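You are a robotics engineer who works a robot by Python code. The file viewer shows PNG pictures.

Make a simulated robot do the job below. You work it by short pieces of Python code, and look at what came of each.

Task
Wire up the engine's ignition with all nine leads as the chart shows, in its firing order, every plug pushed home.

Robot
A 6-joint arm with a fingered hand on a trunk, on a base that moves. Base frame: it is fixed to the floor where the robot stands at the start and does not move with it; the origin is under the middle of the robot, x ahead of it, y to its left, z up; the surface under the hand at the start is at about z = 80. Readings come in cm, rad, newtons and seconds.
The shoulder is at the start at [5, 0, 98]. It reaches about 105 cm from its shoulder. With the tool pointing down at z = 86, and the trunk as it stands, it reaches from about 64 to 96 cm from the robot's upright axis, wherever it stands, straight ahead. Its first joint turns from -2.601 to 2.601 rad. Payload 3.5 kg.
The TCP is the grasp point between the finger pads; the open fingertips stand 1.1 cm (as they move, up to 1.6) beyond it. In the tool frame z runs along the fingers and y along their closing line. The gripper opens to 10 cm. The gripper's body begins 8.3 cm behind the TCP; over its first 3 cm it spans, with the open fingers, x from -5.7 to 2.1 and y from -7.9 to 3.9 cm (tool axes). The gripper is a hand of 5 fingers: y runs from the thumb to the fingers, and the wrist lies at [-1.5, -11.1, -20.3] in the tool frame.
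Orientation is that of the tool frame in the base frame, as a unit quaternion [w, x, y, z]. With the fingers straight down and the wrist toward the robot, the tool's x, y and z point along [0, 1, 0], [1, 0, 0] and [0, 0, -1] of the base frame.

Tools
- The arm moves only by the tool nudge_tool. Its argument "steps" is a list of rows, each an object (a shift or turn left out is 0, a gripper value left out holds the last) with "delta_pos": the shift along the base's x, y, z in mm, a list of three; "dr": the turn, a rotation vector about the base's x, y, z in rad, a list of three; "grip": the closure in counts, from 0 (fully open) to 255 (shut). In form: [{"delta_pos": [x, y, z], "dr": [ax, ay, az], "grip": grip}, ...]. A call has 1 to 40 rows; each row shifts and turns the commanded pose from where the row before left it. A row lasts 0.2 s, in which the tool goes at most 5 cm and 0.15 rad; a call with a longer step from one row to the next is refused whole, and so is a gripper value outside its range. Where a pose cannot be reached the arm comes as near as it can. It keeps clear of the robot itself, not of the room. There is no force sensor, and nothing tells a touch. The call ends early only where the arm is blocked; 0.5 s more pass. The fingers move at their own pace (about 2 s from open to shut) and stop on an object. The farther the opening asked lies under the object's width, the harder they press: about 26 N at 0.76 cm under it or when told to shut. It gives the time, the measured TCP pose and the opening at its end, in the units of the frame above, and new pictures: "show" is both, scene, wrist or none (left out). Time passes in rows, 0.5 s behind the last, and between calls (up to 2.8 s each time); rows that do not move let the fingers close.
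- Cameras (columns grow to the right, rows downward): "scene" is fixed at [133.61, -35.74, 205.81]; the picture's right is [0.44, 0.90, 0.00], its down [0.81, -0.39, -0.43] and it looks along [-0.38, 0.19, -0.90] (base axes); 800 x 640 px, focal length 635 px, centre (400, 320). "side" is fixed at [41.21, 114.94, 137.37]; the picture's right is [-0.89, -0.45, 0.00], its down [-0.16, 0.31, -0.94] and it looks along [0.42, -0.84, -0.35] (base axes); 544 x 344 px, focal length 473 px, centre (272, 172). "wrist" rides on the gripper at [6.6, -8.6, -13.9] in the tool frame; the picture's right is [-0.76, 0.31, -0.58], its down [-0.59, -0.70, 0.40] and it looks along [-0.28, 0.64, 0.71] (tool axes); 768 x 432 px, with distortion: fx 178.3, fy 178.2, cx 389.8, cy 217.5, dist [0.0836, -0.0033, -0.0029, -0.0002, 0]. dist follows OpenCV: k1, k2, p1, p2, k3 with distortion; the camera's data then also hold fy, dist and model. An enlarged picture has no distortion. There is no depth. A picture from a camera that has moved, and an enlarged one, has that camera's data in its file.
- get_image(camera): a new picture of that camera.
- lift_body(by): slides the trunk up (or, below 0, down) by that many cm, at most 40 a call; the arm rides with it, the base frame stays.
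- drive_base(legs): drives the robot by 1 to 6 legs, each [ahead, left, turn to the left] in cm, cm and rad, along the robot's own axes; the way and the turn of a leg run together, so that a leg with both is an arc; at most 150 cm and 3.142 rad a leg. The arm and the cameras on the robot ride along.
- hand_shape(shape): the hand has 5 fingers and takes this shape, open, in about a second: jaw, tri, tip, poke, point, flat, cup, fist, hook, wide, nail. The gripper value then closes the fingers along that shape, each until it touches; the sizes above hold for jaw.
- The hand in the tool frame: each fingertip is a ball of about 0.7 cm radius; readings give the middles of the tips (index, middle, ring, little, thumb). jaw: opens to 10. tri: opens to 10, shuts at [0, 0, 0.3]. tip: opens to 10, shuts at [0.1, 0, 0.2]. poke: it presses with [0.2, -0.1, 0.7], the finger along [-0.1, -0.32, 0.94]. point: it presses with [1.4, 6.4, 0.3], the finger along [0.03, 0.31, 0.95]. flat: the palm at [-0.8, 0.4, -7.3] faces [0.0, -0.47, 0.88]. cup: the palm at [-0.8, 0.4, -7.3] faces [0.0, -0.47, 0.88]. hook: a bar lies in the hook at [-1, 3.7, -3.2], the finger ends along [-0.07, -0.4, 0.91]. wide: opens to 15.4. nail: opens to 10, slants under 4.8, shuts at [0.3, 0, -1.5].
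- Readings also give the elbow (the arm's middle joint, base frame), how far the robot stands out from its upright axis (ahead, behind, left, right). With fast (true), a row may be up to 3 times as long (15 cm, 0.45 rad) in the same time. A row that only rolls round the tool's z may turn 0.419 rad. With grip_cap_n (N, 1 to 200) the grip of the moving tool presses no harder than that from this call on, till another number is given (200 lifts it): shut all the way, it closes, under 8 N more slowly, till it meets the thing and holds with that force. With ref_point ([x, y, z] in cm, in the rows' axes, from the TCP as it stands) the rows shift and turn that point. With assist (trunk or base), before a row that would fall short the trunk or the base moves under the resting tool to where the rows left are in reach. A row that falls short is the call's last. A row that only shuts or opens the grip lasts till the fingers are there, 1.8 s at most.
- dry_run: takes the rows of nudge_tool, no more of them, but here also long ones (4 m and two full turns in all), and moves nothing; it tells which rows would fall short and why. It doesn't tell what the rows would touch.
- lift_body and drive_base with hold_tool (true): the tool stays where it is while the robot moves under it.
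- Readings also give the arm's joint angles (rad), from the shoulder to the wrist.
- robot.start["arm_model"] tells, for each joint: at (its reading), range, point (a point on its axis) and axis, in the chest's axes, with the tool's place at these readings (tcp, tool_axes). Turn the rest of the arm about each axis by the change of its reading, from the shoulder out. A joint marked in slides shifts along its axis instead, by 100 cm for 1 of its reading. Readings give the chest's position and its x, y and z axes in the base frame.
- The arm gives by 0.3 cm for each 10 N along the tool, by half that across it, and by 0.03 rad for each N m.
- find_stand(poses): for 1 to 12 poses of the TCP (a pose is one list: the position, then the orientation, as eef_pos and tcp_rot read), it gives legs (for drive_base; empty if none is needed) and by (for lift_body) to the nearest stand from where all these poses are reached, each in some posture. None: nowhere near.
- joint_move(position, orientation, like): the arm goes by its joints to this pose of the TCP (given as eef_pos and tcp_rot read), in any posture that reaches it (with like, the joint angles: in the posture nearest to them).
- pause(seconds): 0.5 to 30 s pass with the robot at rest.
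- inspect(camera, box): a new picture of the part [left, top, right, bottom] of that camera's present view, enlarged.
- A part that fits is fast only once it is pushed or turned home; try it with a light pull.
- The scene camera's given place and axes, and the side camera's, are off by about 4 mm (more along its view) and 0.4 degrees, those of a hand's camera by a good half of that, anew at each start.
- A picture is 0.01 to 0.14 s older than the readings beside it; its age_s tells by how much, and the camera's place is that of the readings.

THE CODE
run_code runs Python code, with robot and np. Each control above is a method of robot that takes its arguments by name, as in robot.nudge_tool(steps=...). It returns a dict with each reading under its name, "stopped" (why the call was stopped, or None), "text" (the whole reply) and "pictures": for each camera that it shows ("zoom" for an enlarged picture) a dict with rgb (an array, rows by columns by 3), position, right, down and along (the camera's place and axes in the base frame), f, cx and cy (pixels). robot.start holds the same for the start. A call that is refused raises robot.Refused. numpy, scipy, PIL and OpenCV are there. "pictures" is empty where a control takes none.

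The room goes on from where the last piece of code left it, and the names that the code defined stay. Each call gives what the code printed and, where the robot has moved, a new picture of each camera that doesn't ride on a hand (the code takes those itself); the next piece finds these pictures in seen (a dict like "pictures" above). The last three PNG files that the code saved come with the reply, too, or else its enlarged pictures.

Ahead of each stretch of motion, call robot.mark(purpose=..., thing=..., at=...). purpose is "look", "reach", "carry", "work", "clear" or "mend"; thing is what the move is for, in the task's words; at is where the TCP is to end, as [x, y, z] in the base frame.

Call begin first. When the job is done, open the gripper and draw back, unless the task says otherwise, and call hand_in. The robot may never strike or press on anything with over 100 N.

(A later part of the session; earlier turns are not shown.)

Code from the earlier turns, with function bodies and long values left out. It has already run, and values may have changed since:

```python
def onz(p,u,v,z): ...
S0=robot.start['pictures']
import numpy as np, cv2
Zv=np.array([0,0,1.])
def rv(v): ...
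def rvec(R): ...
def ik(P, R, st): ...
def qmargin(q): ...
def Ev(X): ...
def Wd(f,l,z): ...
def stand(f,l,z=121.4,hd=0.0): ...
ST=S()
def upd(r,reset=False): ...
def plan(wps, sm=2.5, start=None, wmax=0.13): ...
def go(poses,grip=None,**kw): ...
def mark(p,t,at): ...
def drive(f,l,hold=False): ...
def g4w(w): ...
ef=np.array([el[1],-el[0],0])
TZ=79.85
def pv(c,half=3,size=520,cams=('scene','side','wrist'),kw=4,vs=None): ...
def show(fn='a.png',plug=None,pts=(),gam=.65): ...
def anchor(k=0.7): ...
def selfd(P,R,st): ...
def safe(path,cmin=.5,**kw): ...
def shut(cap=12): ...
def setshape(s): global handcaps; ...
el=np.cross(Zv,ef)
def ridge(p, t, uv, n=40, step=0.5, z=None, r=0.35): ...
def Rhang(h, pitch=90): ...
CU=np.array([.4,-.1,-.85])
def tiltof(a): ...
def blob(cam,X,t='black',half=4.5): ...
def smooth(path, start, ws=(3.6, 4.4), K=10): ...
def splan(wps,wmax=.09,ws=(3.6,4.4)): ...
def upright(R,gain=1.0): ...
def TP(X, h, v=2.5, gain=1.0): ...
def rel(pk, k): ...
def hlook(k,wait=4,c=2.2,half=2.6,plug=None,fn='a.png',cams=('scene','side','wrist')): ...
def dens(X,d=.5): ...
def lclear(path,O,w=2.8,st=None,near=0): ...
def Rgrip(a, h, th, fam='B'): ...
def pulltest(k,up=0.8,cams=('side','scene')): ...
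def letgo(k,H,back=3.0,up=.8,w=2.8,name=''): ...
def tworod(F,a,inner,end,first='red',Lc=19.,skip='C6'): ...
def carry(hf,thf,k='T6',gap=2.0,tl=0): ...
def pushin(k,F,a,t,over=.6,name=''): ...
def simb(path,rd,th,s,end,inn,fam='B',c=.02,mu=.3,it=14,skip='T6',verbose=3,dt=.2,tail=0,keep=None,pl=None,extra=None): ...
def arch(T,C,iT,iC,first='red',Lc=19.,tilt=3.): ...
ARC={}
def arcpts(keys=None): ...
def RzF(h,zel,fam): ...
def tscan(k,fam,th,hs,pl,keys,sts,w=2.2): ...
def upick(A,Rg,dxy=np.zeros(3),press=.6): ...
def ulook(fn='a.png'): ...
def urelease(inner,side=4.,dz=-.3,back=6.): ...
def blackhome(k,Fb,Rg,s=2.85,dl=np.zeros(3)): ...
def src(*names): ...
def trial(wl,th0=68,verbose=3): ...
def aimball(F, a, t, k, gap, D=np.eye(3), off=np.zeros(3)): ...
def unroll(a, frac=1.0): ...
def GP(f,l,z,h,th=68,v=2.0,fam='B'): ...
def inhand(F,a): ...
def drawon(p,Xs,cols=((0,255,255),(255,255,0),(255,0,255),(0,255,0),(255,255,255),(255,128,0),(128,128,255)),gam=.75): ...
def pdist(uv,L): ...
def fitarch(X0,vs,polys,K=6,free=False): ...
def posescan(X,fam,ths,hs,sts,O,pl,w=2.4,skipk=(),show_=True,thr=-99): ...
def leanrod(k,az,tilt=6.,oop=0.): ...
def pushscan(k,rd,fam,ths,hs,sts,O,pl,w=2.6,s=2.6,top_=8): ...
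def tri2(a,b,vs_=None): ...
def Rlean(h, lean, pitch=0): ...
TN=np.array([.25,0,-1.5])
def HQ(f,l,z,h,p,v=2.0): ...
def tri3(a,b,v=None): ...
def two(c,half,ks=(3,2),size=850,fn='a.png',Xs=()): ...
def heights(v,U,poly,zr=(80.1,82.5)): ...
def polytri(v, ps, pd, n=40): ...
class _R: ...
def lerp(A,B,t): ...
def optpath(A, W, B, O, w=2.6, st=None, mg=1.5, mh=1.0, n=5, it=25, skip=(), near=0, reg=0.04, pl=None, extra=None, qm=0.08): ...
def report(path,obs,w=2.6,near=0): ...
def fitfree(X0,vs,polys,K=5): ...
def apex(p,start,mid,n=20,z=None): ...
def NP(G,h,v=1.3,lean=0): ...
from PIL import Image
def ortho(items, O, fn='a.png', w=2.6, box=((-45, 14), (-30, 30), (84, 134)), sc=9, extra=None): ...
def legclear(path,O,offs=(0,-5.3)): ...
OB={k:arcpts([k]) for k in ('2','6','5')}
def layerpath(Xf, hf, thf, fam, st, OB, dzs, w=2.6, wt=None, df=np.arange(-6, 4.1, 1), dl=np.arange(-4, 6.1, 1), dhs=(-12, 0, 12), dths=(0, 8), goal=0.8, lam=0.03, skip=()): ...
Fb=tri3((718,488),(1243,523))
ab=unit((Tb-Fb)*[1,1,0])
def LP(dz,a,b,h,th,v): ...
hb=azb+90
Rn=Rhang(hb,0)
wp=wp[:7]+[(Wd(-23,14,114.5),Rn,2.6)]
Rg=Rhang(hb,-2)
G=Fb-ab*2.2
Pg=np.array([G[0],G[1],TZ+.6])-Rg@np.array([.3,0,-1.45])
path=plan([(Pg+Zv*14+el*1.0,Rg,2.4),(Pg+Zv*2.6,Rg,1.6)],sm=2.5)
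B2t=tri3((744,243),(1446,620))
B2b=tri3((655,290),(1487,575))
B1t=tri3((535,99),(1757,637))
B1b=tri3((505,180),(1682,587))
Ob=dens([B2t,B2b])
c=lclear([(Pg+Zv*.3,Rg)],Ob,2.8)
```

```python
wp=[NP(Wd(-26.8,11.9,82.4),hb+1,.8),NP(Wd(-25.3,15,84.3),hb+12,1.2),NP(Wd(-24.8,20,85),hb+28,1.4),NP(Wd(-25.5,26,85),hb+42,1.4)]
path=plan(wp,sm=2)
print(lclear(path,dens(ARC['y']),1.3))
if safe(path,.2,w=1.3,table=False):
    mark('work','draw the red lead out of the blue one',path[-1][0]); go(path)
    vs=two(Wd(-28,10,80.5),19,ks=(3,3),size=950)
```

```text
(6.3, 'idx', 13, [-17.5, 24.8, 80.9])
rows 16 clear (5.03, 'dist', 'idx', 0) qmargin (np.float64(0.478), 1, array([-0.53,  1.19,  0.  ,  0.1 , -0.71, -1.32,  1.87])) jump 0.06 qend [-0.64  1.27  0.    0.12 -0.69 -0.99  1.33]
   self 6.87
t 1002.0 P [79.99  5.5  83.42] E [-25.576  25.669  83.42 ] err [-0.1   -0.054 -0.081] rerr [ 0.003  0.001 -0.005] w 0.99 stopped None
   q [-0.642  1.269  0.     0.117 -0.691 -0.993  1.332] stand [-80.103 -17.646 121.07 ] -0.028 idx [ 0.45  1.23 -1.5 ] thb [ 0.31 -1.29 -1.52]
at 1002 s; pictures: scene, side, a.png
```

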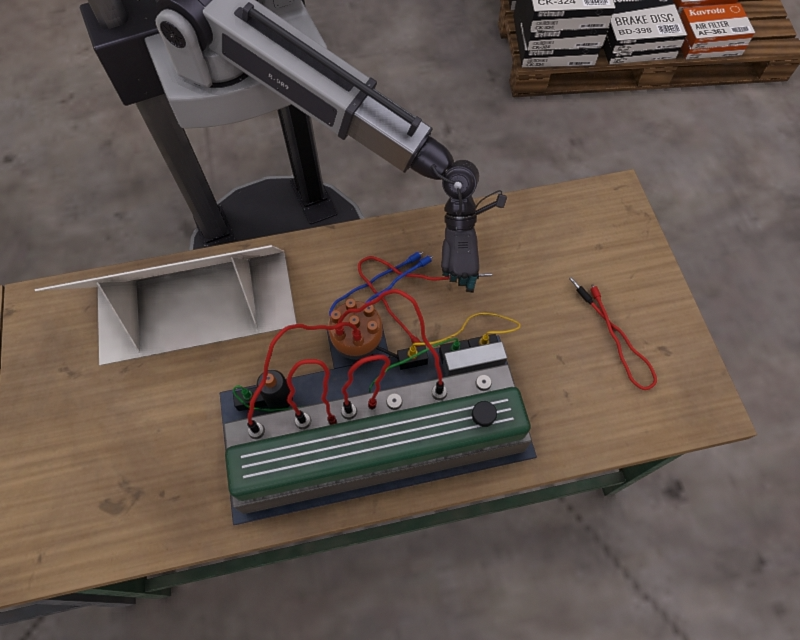

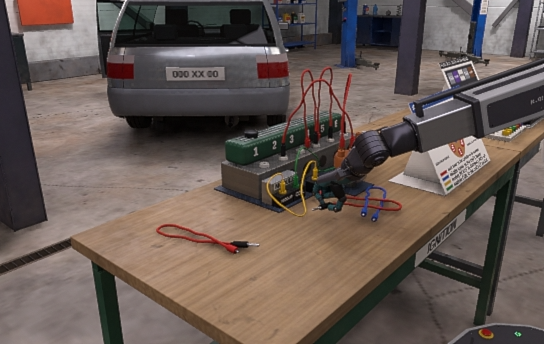

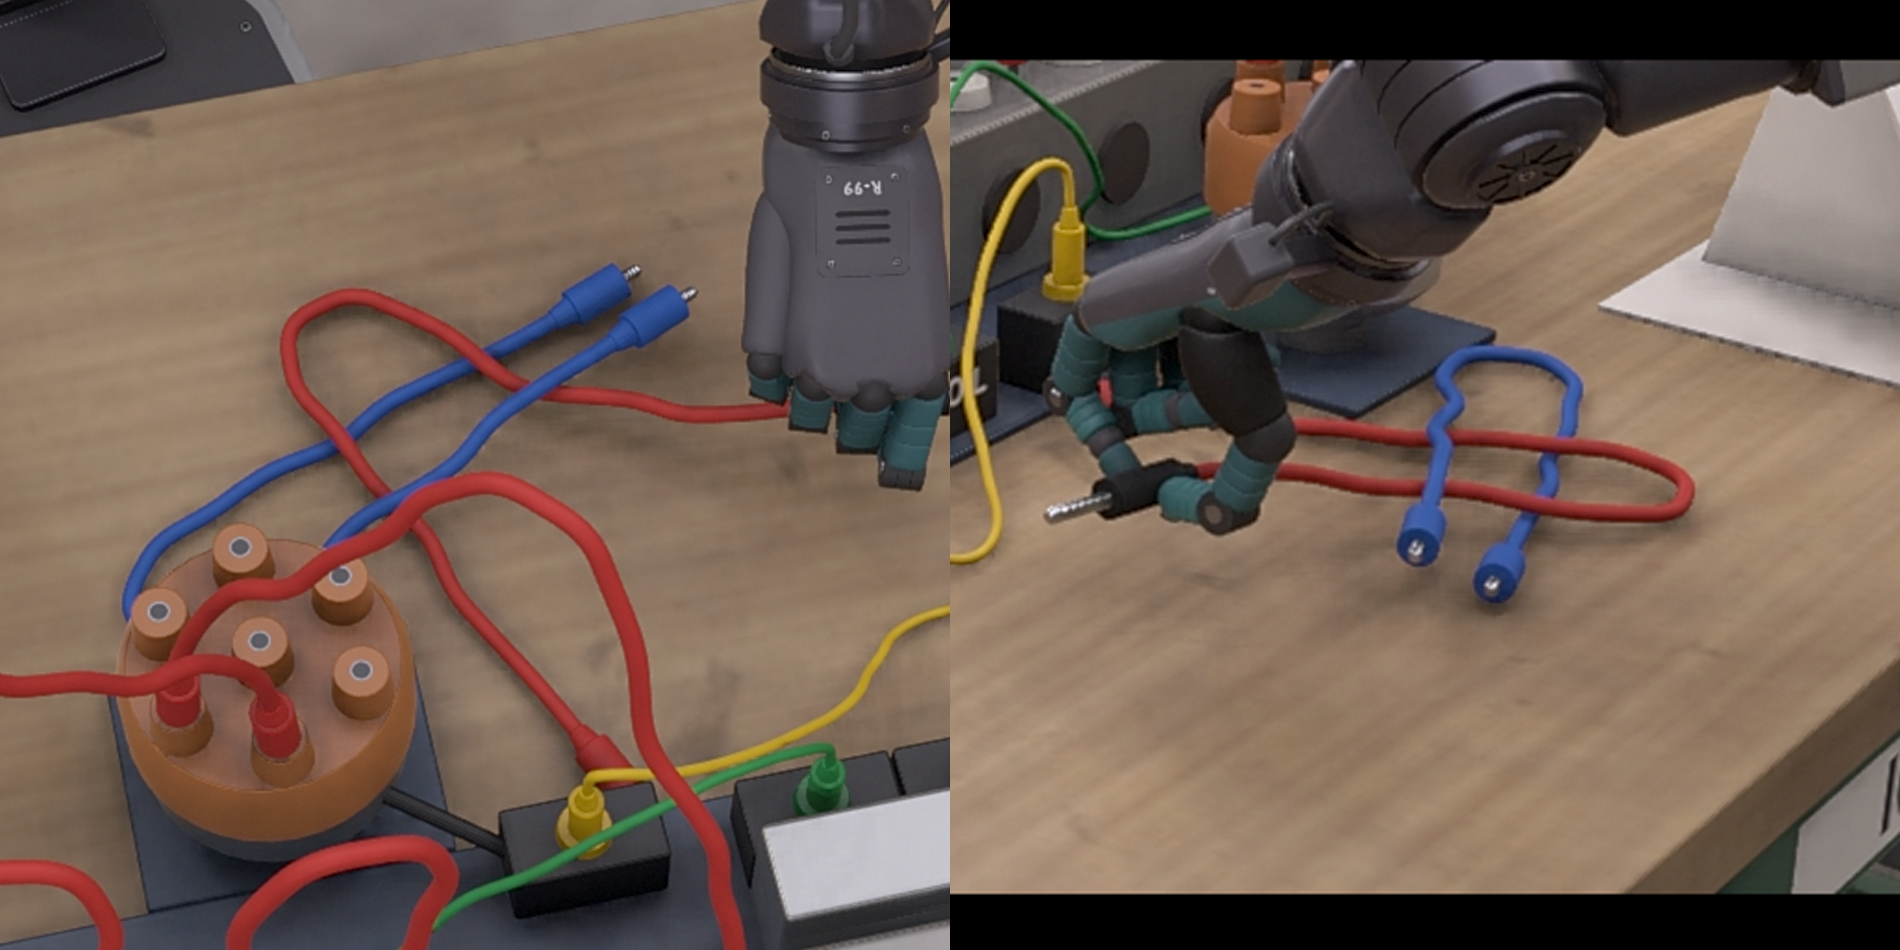

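```python
p=seen['scene']
print('sign',[Ev(onz(p,u,v,0))[0].round(0).tolist() for u,v in ((208,96),(283,116),(307,74),(232,58))])
print('start',Ev([0,0,0]), [l for l in ST.r['text'].split('\n') if 'stands out' in l or 'behind' in l][:2])
Au=tri3((297,312),(1686,492)); print(Ev(Au))
for f,l in ((-92,-18),(-97,-18),(-97,-10),(-100,-18)):
    st=stand(f,l,121.1,-.028); out=[]
    for (ff,ll,z,h,pt) in ((-36.5,2,80.5,-146,-2),(-36.5,2.3,88,-143,18),(-36,3,95,-135,38),(-35,4,101,-120,58),(-34,5,107,-100,78),(-32,7,113,-80,90),(-27,15,118,-45,90),(-15,24,125,-15,90)):
        P,R,_=HQ(ff,ll,z,h,pt); q=[x for x in ik(P,R,st)]; out.append([x[3:].round(2).tolist() for x in q if qmargin(x)>0])
    print(f,l,out)
```

```text
sign [[-180.0, -39.0, 0.0], [-162.0, -9.0, 0.0], [-183.0, 4.0, 0.0], [-200.0, -27.0, -0.0]]
start [[-102.057    1.6      0.   ]] ['stands out: [67.6, 31.8, 43.4, 31.0]']
[[-36.757   4.539  80.511]]
-92 -18 [[[0.0, 0.46, -0.5, -0.67], [0.0, -2.69, 0.5, 2.47]], [[0.04, 0.13, -1.04, -0.39]], [[0.11, -0.01, -1.52, -0.42]], [[0.18, -0.21, -1.87, -0.62]], [], [[0.21, -0.87, -2.0, -1.28], [0.21, 2.27, 2.0, 1.86]], [[0.19, -0.93, -1.64, -1.67], [0.19, 2.21, 1.64, 1.47]], [[0.25, -0.78, -1.26, -2.11], [0.25, 2.36, 1.26, 1.04]]]
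-97 -18 [[[0.05, 0.45, -0.55, -0.68], [0.05, -2.69, 0.55, 2.46]], [[0.08, 0.14, -1.06, -0.42]], [[0.15, -0.01, -1.52, -0.45]], [[0.22, -0.22, -1.86, -0.65]], [], [[0.25, -0.88, -1.96, -1.31], [0.25, 2.26, 1.96, 1.83]], [[0.23, -0.92, -1.59, -1.69], [0.23, 2.22, 1.59, 1.45]], [[0.29, -0.76, -1.22, -2.13], [0.29, 2.38, 1.22, 1.01]]]
-97 -10 [[[0.04, 0.59, -0.61, -0.93], [0.04, -2.55, 0.61, 2.21]], [[0.07, 0.18, -1.08, -0.58]], [[0.13, -0.01, -1.52, -0.57]], [[0.19, -0.25, -1.83, -0.76]], [[0.22, -0.62, -1.97, -1.08], [0.22, 2.52, 1.97, 2.06]], [[0.2, -0.9, -1.89, -1.38], [0.2, 2.24, 1.89, 1.77]], [[0.18, -0.91, -1.53, -1.75], [0.18, 2.23, 1.53, 1.39]], [[0.25, -0.71, -1.17, -2.21], [0.25, 2.43, 1.17, 0.93]]]
-100 -18 [[[0.07, 0.45, -0.57, -0.68], [0.07, -2.7, 0.57, 2.46]], [[0.11, 0.14, -1.07, -0.43]], [[0.18, -0.01, -1.53, -0.46]], [[0.25, -0.22, -1.86, -0.67]], [], [[0.27, -0.89, -1.94, -1.33], [0.27, 2.25, 1.94, 1.82]], [[0.25, -0.92, -1.57, -1.71], [0.25, 2.22, 1.57, 1.43]], [[0.32, -0.75, -1.2, -2.15], [0.32, 2.39, 1.2, 1.0]]]
at 1002 s; pictures: none, as the robot has not moved
```

```python
path=plan([NP(Wd(-24.6,24.3,81.25),hb+32,1.0)],sm=2)
if safe(path,-.2,w=1.3,table=False):
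    mark('carry','black plug of the red lead',path[-1][0]); go(path)
    P2=ST.Pc+Zv*10-ef*1; mark('clear','black plug of the red lead',P2)
    go([(ST.Pc,ST.Rc)]*2+plan([(P2,None,2)],sm=2),grip={0:g4w(3.0)})
    mark('reach','bend of the red lead for cylinder 3',Au)
    drive(-97,-13); anchor()
    vs=two(Wd(-28,10,80.5),17,ks=(3,3),size=950)
```

```text
rows 7 clear (7.91, 'boxes', 'idx', 6) qmargin (np.float64(0.554), 6, array([-0.63,  1.22,  0.  ,  0.14, -0.73, -1.06,  1.51])) jump 0.04 qend [-0.63  1.22  0.    0.14 -0.73 -1.06  1.51]
   self 6.87
t 1003.9 P [80.45  3.82 79.87] E [-24.735  24.143  79.87 ] err [-0.075  0.117  0.119] rerr [-0.002 -0.003 -0.003] w 0.98 stopped None
   q [-0.634  1.216  0.     0.14  -0.737 -1.059  1.513] stand [-80.005 -17.54  121.13 ] -0.028 idx [ 0.45  1.23 -1.5 ] thb [ 0.31 -1.29 -1.52]
t 1007.1 P [79.54  3.9  89.7 ] E [-25.639  24.008  89.7  ] err [-0.012 -0.037 -0.051] rerr [-0.002 -0.003 -0.   ] w 3.05 stopped None
   q [-0.644  1.374  0.     0.106 -0.688 -1.185  1.405] stand [-80.014 -17.542 121.13 ] -0.028 idx [ 0.3   2.34 -1.46] thb [ 0.18 -2.34 -1.46]
t 1008.7 P [63.7  12.29 89.57] E [-43.003  28.458  89.57 ] err [0. 0. 0.] rerr [0. 0. 0.] w 3.05 stopped None
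   q [-0.642  1.374  0.     0.106 -0.684 -1.187  1.401] stand [-97.409 -13.265 120.93 ] -0.025 idx [ 0.3   2.34 -1.46] thb [ 0.18 -2.34 -1.46]
anchor: cam-tcp [-0.116 -0.016  0.015] Pc [63.659 12.284 89.575]
at 1009 s; pictures: scene, side, a.png
```

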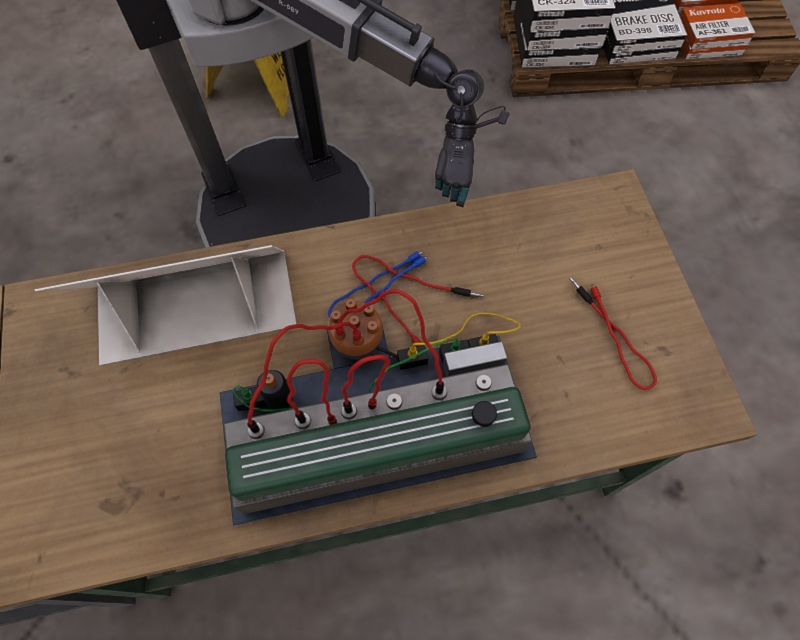

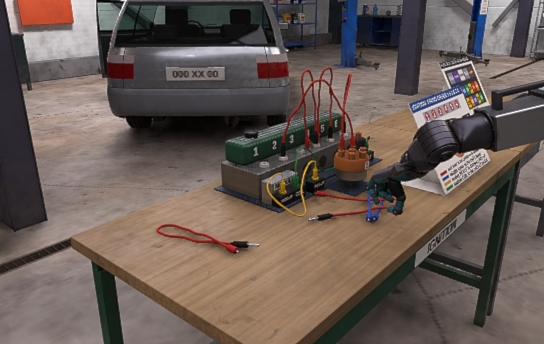

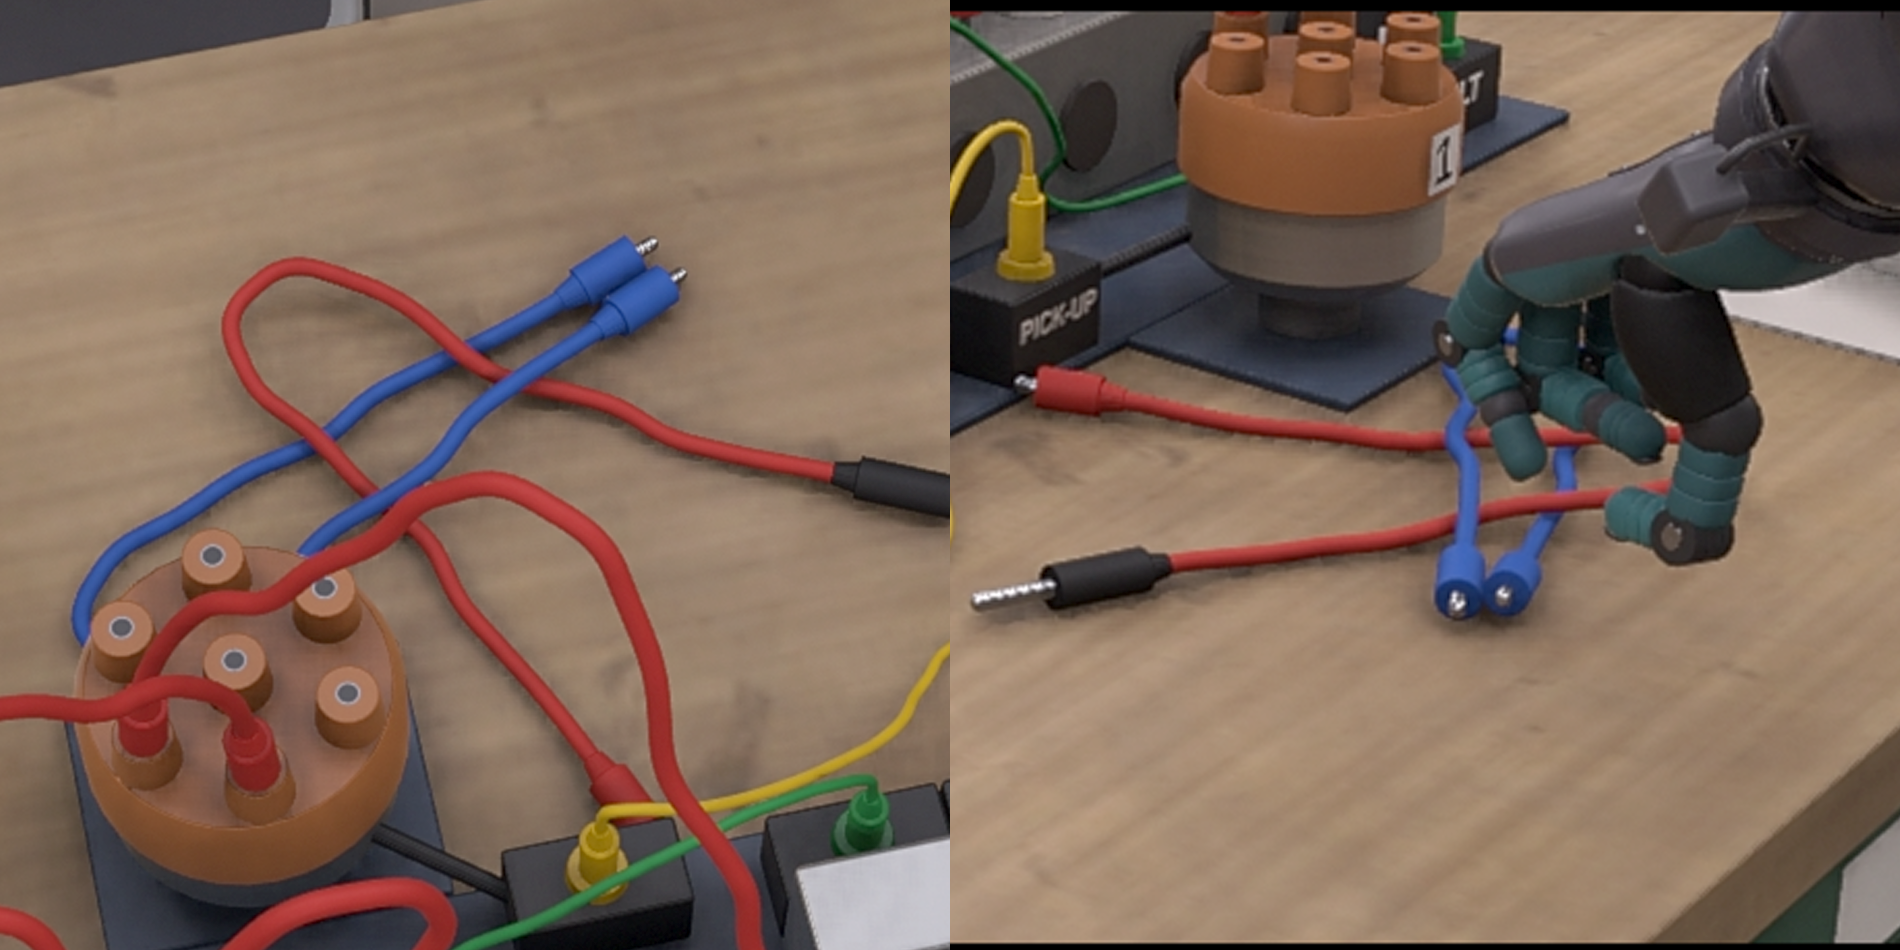

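```python
src('apex','ridge','mosaic','onz','sub','look')
```

```text
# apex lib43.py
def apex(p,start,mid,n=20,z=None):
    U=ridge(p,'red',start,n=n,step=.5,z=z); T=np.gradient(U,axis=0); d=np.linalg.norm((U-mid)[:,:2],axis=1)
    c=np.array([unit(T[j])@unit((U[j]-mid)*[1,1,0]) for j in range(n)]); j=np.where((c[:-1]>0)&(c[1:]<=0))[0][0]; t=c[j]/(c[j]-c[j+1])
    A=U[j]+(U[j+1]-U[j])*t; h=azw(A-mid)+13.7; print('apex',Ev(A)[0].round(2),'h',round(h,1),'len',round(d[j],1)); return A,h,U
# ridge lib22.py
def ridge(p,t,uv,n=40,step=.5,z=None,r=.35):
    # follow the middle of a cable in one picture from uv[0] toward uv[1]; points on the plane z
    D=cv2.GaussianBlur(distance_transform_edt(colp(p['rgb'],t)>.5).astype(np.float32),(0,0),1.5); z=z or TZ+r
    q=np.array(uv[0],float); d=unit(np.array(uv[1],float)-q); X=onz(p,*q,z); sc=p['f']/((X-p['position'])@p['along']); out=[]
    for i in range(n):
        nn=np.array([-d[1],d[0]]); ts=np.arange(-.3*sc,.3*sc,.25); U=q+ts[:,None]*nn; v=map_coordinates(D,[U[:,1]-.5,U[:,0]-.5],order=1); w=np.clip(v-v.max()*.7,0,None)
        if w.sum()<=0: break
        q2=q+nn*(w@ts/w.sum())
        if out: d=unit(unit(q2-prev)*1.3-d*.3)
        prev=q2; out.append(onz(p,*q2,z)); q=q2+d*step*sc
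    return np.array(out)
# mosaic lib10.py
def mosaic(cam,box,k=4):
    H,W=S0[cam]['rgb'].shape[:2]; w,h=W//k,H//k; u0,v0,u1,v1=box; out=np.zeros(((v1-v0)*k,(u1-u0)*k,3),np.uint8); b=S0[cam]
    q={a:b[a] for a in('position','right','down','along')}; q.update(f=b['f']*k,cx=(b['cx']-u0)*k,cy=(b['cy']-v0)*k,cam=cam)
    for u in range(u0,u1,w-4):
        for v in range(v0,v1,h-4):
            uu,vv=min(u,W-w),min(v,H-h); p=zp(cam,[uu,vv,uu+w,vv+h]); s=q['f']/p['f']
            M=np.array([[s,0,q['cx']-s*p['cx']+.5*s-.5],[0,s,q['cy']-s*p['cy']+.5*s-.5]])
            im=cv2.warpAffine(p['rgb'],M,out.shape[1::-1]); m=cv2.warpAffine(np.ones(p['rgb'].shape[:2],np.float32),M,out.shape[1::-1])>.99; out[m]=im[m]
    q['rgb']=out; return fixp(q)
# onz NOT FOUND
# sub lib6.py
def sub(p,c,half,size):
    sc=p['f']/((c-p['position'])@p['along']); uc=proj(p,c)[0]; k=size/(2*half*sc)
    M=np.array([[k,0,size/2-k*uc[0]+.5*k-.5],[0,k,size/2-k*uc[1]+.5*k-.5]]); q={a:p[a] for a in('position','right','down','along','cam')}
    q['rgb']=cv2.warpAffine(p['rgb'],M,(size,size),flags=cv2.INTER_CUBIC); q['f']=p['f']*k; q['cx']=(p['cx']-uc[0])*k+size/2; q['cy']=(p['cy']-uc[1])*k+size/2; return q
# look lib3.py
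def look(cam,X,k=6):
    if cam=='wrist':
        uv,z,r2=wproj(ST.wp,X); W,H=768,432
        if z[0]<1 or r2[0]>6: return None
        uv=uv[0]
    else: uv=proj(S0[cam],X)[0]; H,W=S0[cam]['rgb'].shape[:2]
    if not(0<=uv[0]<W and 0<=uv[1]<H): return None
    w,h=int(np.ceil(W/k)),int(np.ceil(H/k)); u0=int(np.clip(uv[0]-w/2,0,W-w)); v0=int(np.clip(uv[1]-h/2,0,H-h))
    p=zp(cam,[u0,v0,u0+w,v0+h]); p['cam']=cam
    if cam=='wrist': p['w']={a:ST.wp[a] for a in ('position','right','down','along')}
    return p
at 1009 s; pictures: none, as the robot has not moved
```

```python
p=vs[0]
U=ridge(p,'red',[(430,325),(400,305)],n=30,step=.5,z=80.4); E=Ev(U); T=np.gradient(E,axis=0); az_=np.degrees(np.unwrap(np.arctan2(T[:,1],T[:,0])))
for j in range(len(U)): print(j,E[j,:2].round(1),az_[j].round())
Image.fromarray(np.array(drawon(p,[U]))[150:550,150:600]).resize((1125,1000)).save('a.png')
```

```text
0 [-34.5   9.7] -145.0
1 [-34.9   9.4] -144.0
2 [-35.3   9.1] -141.0
3 [-35.7   8.7] -135.0
4 [-36.1   8.3] -131.0
5 [-36.4   7.9] -128.0
6 [-36.7   7.5] -126.0
7 [-37.    7.1] -125.0
8 [-37.3   6.7] -123.0
9 [-37.6   6.2] -119.0
10 [-37.8   5.8] -110.0
11 [-37.9   5.3] -95.0
12 [-37.9   4.8] -79.0
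13 [-37.7   4.3] -65.0
14 [-37.5   3.8] -57.0
15 [-37.2   3.4] -50.0
16 [-36.8   3. ] -38.0
17 [-36.3   2.7] -22.0
18 [-35.7   2.6] -6.0
19 [-35.1   2.6] 5.0
20 [-34.5   2.7] 11.0
21 [-34.    2.8] 13.0
22 [-33.5   2.9] 20.0
23 [-32.9   3.2] 28.0
24 [-32.5   3.5] 36.0
25 [-32.1   3.8] 39.0
26 [-31.7   4.1] 38.0
27 [-31.3   4.4] 36.0
28 [-30.8   4.7] 31.0
29 [-30.3   5. ] 28.0
at 1009 s; pictures: a.png
```

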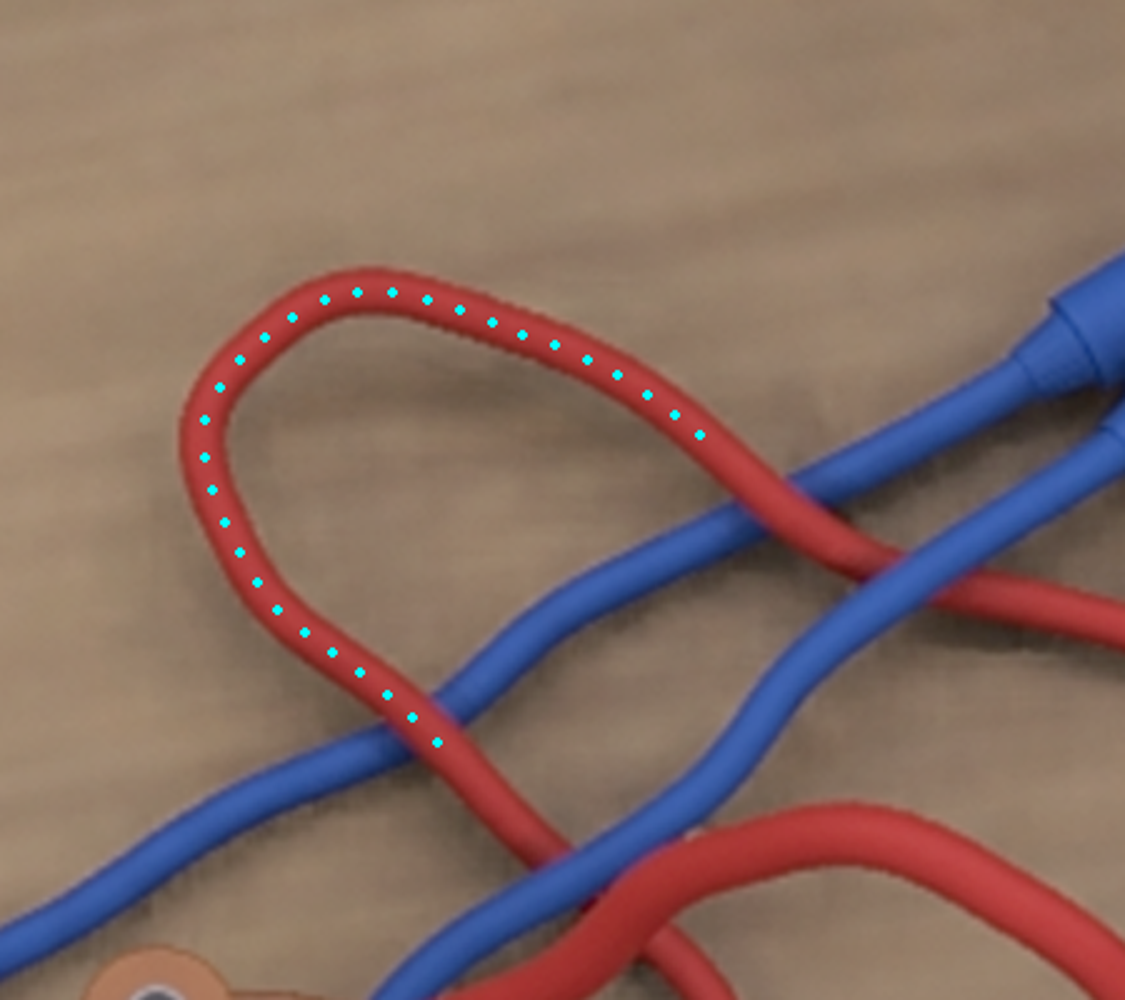

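```python
hU=-138.; Rg=Rhang(hU,-2); A=U[15]+(S0['scene']['position']-U[15])/(S0['scene']['position']-U[15])[2]*1.0; print(Ev(A))
Ph=A+Zv*3.0-Rg@np.array([.3,0,-1.45])
path=plan([(Wd(-39,10,88),rv(rvec(Rg@ST.Rc.T)*.75)@ST.Rc,2.4),(Ph,Rg,1.6)],sm=2.5)
if safe(path,.5,w=3,table=True):
    go(path,grip={0:g4w(2.2)})
    pv(A+Zv*.8,4.5,size=600,kw=4); show('a.png',pts=[A]+[ST.Pc+ST.Rc@ST.tips[j] for j in (0,4)])
```

```text
[[-36.57   3.34  81.4 ]]
rows 16 clear (3.73, 'table', 'thb', 15) qmargin (np.float64(0.008), 8, array([-0.15,  1.29,  0.  ,  0.  ,  0.08, -0.62, -0.12])) jump 0.28 qend [ 0.08  1.21  0.    0.04  0.58 -0.71 -0.95]
   self 3.81
at 1009 s; pictures: none, as the robot has not moved
```

```python
path=plan([(Wd(-37.5,19,89),rv(rvec(Rg@ST.Rc.T)*.35)@ST.Rc,2.4),(Wd(-34.5,8,87.5),rv(rvec(Rg@ST.Rc.T)*.8)@ST.Rc,2.2),(Ph,Rg,1.4)],sm=2.5)
if safe(path,.5,w=3,table=True):
    go(path,grip={0:g4w(2.2)})
    pv(A+Zv*.8,4.5,size=600,kw=4); show('a.png',pts=[A]+[ST.Pc+ST.Rc@ST.tips[j] for j in (0,4)])
```

```text
rows 18 clear (3.73, 'table', 'thb', 17) qmargin (np.float64(0.179), 9, array([-0.15,  1.31,  0.  ,  0.04,  0.02, -0.63, -0.03])) jump 0.24 qend [ 0.08  1.21  0.    0.04  0.58 -0.71 -0.95]
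   self 3.81
t 1012.6 P [ 64.21 -13.71  83.19] E [-36.422   3.299  83.19 ] err [-0.053  0.166  0.239] rerr [ 0.006 -0.001 -0.004] w 2.19 stopped None
   q [ 0.077  1.218  0.     0.04   0.579 -0.714 -0.944] stand [-97.386 -13.444 121.05 ] -0.025 idx [ 0.24  1.86 -1.38] thb [ 0.23 -1.89 -1.45]
at 1013 s; pictures: scene, side, a.png
```

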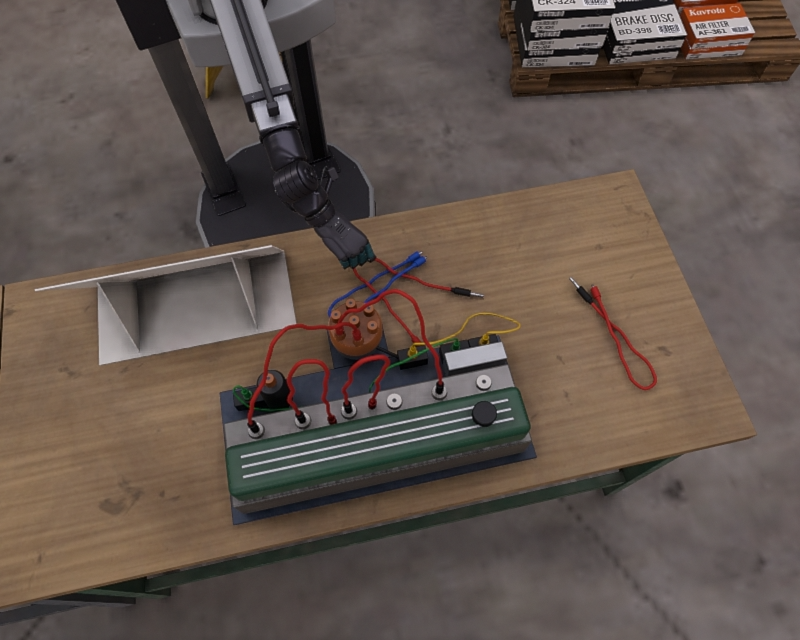

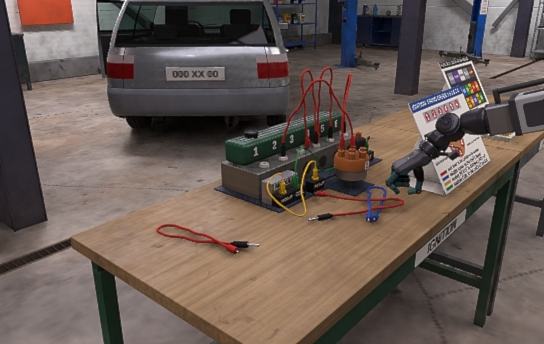

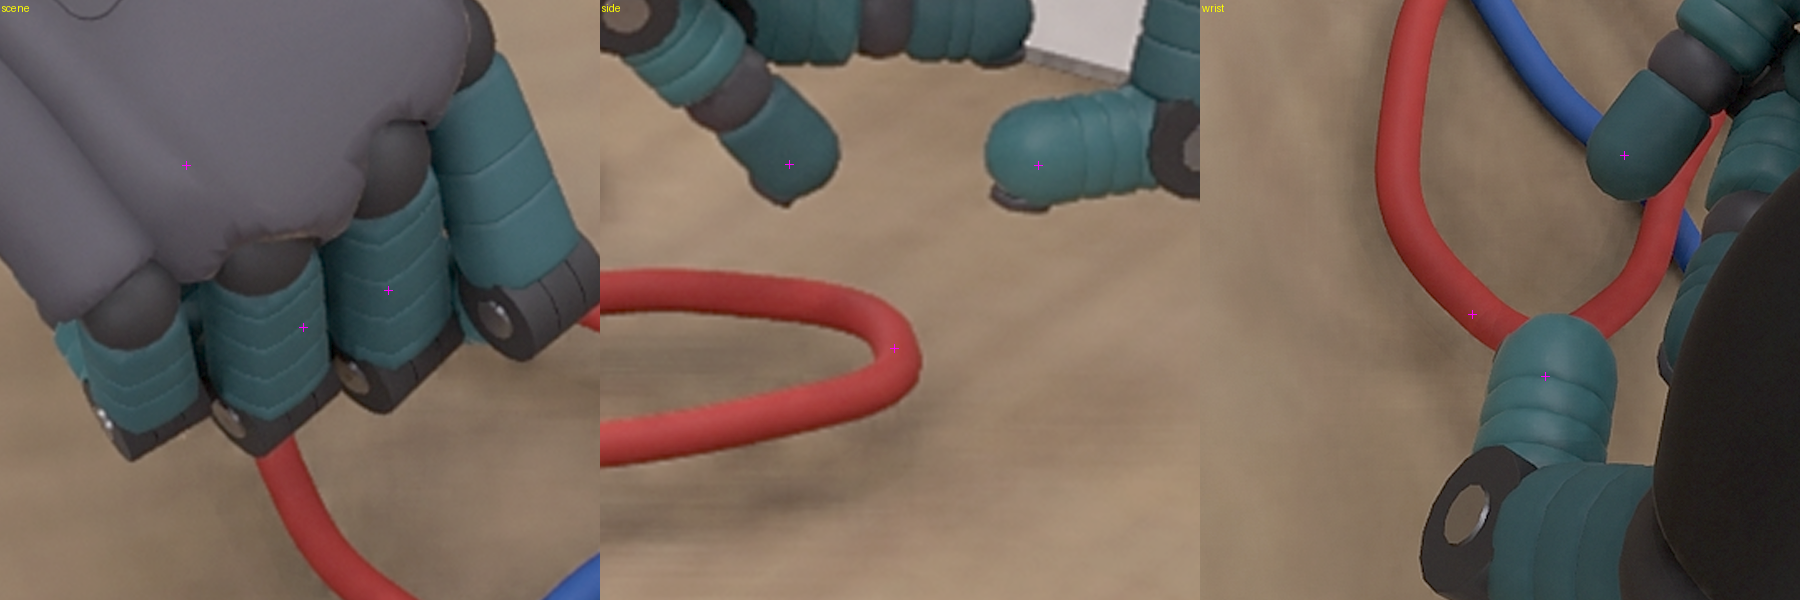

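```python
mid=ST.tips[[0,4]].mean(0); Pg=A+Zv*.42-Rg@mid
go(plan([(Pg,Rg,.6)],sm=1.5)); print((ST.P+ST.tips@ST.R.T)[[0,4],2]); shut(6)
c=ST.P+ST.R@CU; pv(c,2.6,size=560,kw=5); show('a.png',gam=.55)
```

```text
t 1014.1 P [ 64.29 -13.82  80.65] E [-36.318   3.211  80.65 ] err [ 0.046 -0.008  0.244] rerr [ 0.004 -0.    -0.001] w 2.19 stopped None
   q [ 0.077  1.173  0.     0.049  0.609 -0.675 -0.981] stand [-97.388 -13.435 121.05 ] -0.025 idx [ 0.24  1.86 -1.38] thb [ 0.23 -1.89 -1.45]
[82.099 82.029]
t 1016.0 P [ 64.28 -13.83  80.66] E [-36.325   3.199  80.66 ] err [ 0.036 -0.018  0.254] rerr [ 0.004 -0.    -0.004] w 0.03 stopped None
   q [ 0.077  1.173  0.     0.049  0.607 -0.675 -0.979] stand [-97.388 -13.435 121.05 ] -0.025 idx [ 0.27  0.74 -1.6 ] thb [ 0.29 -1.03 -1.5 ]
at 1016 s; pictures: scene, side, a.png
```

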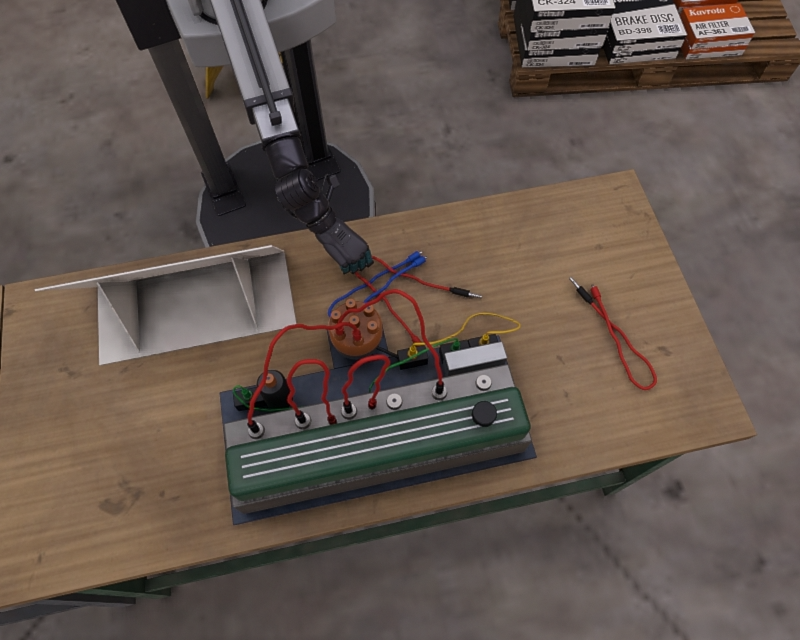

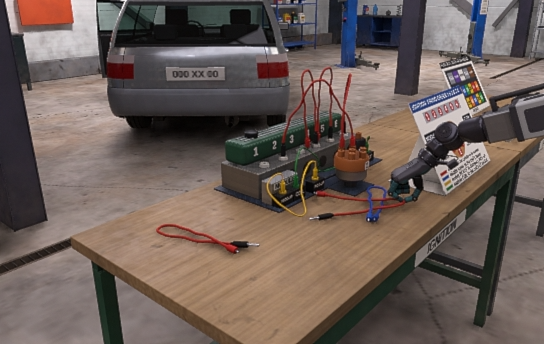

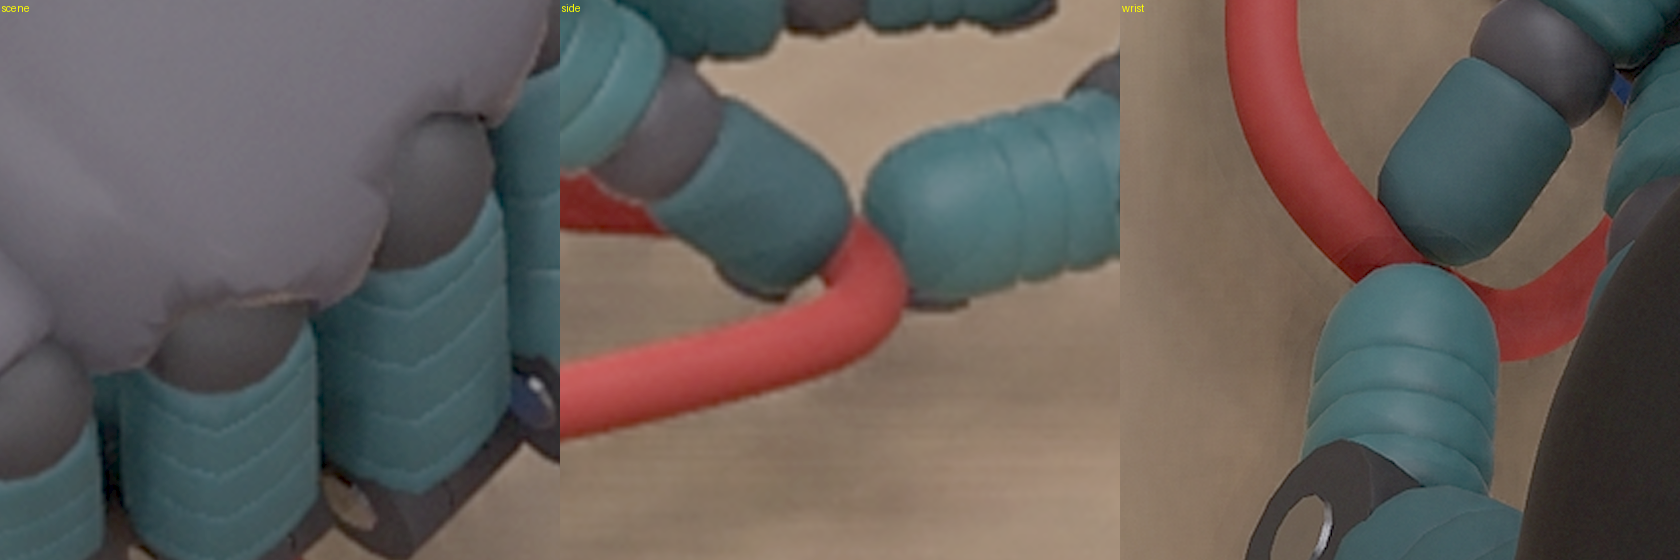

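```python
wp=[HQ(-36.4,3.4,84,-138,6,1.0),HQ(-36,3.8,89,-137,20,1.5),HQ(-35.3,4.6,95,-133,38,1.6),HQ(-34.5,5.5,100,-124,55,1.6)]
path=splan(wp)
if safe(path,.5,w=.5,table=False):
    mark('carry','red lead for cylinder 3',path[-1][0]); go(path); upd(robot.pause(seconds=1))
    vs=two(Wd(-29,8,88),17,ks=(3,3),size=950)
```

```text
rows 22 clear (6.44, 'chart', 'fln', 0) qmargin (np.float64(0.194), 21, array([-0.15,  1.56,  0.  ,  0.21, -0.18, -1.81, -0.63])) jump 0.1 qend [-0.15  1.56  0.    0.21 -0.18 -1.81 -0.63]
   self -0.24
t 1020.6 P [ 66.37 -12.76  99.7 ] E [-34.544   4.728  99.7  ] err [-0.022 -0.013  0.269] rerr [-0.001 -0.002 -0.005] w 0.03 stopped None
   q [-0.154  1.56   0.     0.215 -0.185 -1.815 -0.632] stand [-97.347 -13.394 121.05 ] -0.025 idx [ 0.27  0.74 -1.6 ] thb [ 0.29 -1.03 -1.5 ]
at 1022 s; pictures: scene, side, a.png
```

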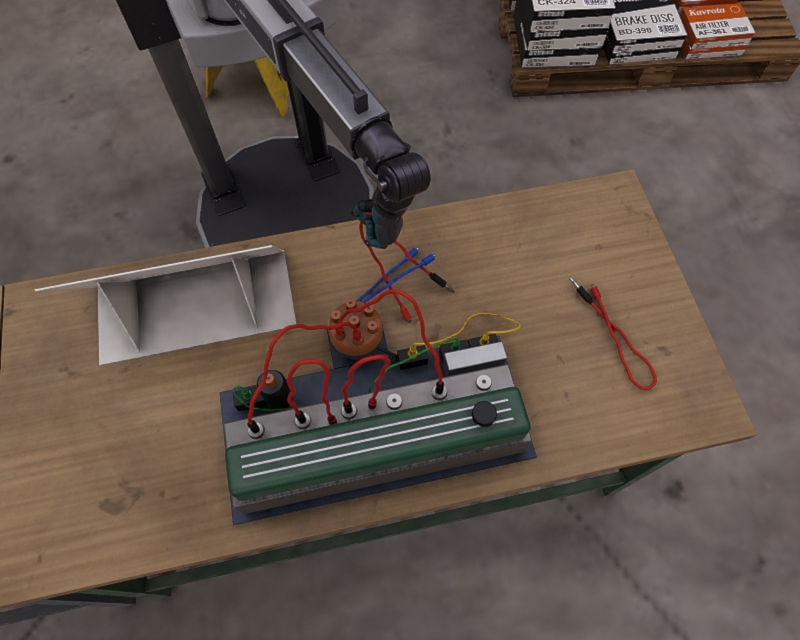

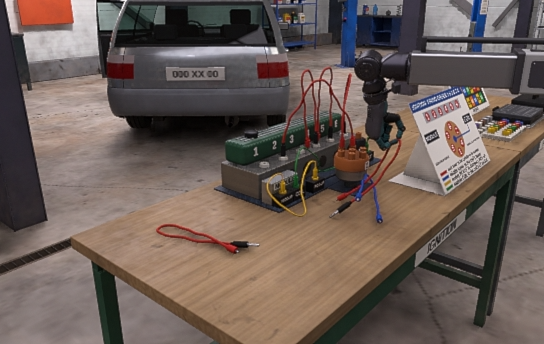

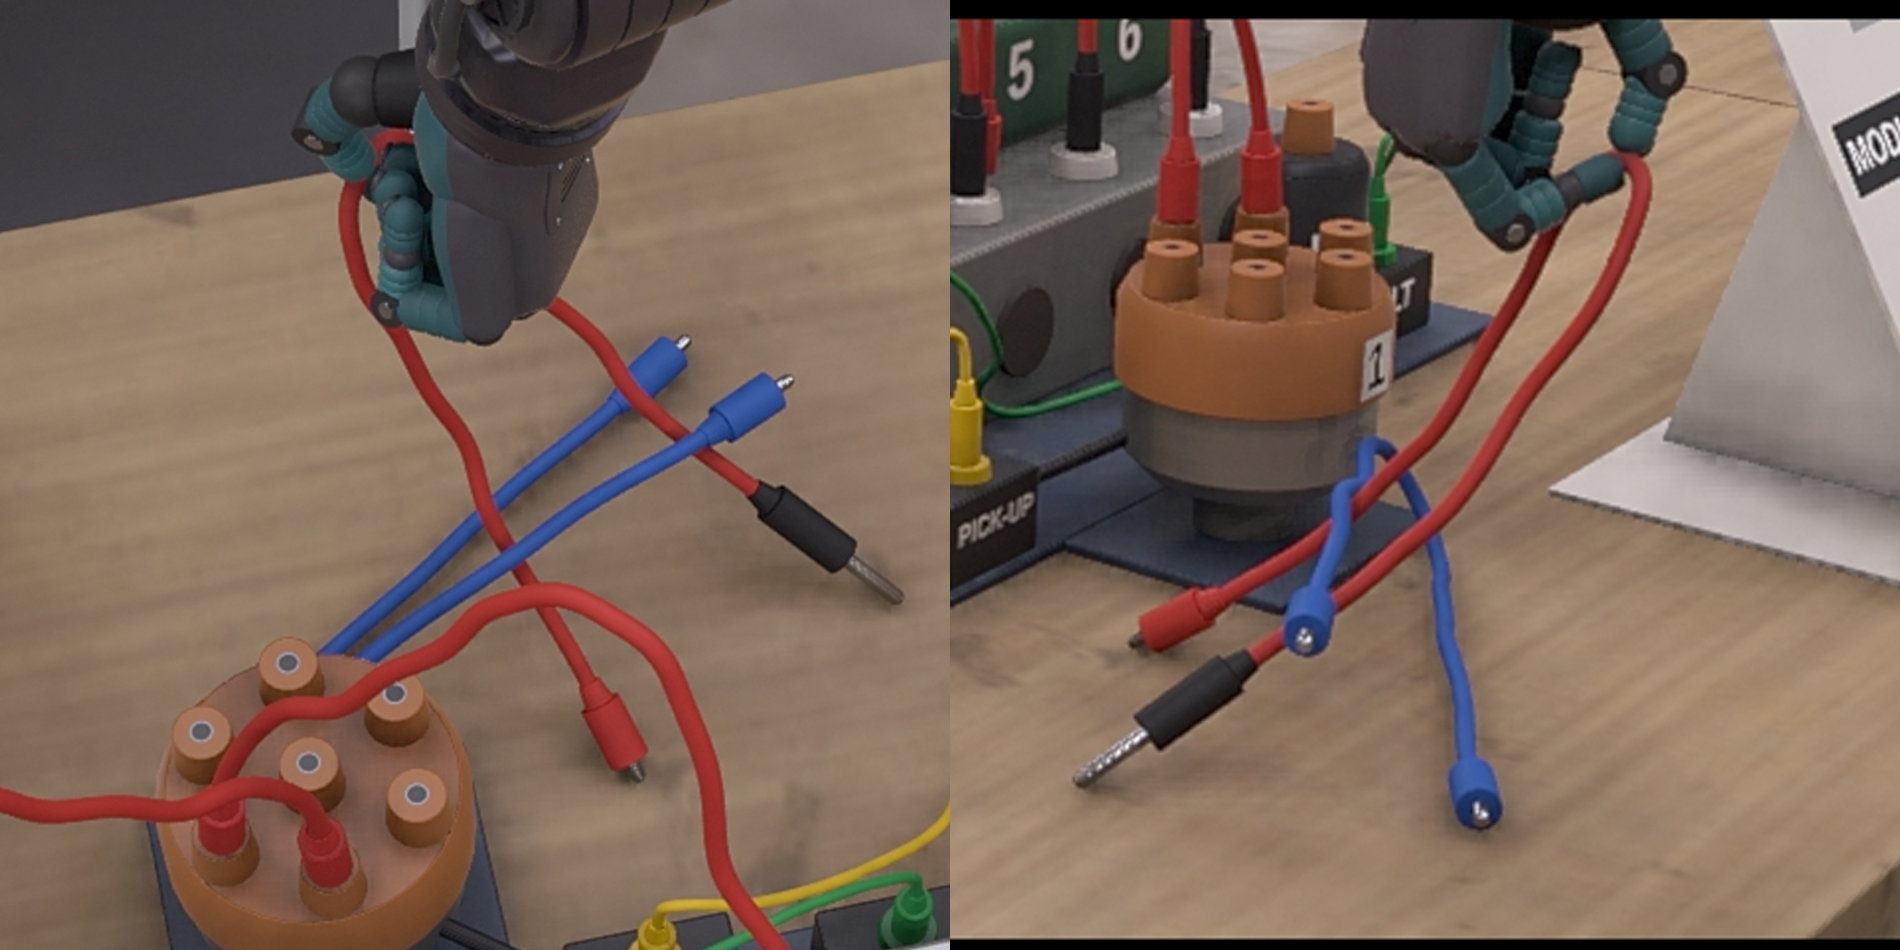

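```python
print(Ev(tri3((640,777),(1135,642))),Ev(tri3((898,598),(1080,780))))
for pt in (55,62,70,78,86):
    print(pt,[(h,round(selfd(*HQ(-28,12,106,h,pt)[:2],ST.st),1),round(max(qmargin(q) for q in ik(*HQ(-28,12,106,h,pt)[:2],ST.st)),2)) for h in (-130,-120,-110,-100,-90,-80,-70,-60,-50,-40)])
src('selfd')
```

```text
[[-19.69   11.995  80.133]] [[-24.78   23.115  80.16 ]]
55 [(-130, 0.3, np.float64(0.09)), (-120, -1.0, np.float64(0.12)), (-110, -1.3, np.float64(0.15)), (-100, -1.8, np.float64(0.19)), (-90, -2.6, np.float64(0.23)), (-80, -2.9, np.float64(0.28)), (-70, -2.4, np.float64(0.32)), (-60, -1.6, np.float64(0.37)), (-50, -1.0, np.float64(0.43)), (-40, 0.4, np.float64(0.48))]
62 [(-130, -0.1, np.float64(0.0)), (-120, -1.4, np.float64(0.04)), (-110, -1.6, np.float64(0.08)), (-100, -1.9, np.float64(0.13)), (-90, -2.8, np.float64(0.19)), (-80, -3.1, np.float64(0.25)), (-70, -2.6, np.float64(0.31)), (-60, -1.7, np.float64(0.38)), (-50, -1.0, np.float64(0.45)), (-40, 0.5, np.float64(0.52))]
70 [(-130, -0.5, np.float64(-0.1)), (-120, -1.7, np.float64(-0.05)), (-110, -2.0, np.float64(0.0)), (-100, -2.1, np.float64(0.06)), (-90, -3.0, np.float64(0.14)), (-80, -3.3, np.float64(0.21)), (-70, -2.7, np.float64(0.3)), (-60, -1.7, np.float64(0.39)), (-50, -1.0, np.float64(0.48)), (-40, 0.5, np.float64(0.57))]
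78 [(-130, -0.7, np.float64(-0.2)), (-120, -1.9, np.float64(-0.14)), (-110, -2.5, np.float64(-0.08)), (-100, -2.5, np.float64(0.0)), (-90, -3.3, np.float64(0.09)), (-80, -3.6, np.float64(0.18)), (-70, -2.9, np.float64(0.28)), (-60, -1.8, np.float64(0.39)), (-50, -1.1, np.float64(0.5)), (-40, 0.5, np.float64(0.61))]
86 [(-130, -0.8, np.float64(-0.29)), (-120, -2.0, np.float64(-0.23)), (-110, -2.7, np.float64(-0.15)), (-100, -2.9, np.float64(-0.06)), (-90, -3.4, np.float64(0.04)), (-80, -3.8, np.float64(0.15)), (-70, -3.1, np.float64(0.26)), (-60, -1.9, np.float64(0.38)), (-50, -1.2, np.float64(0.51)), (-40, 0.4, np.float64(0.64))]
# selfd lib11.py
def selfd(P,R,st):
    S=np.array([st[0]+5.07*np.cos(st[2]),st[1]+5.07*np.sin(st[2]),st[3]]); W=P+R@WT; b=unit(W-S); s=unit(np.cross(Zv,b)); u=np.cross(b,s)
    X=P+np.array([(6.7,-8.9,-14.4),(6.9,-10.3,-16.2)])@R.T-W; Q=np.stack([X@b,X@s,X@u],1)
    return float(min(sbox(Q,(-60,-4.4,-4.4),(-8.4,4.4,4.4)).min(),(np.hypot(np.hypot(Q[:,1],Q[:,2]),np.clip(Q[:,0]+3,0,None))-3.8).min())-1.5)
at 1022 s; pictures: none, as the robot has not moved
```

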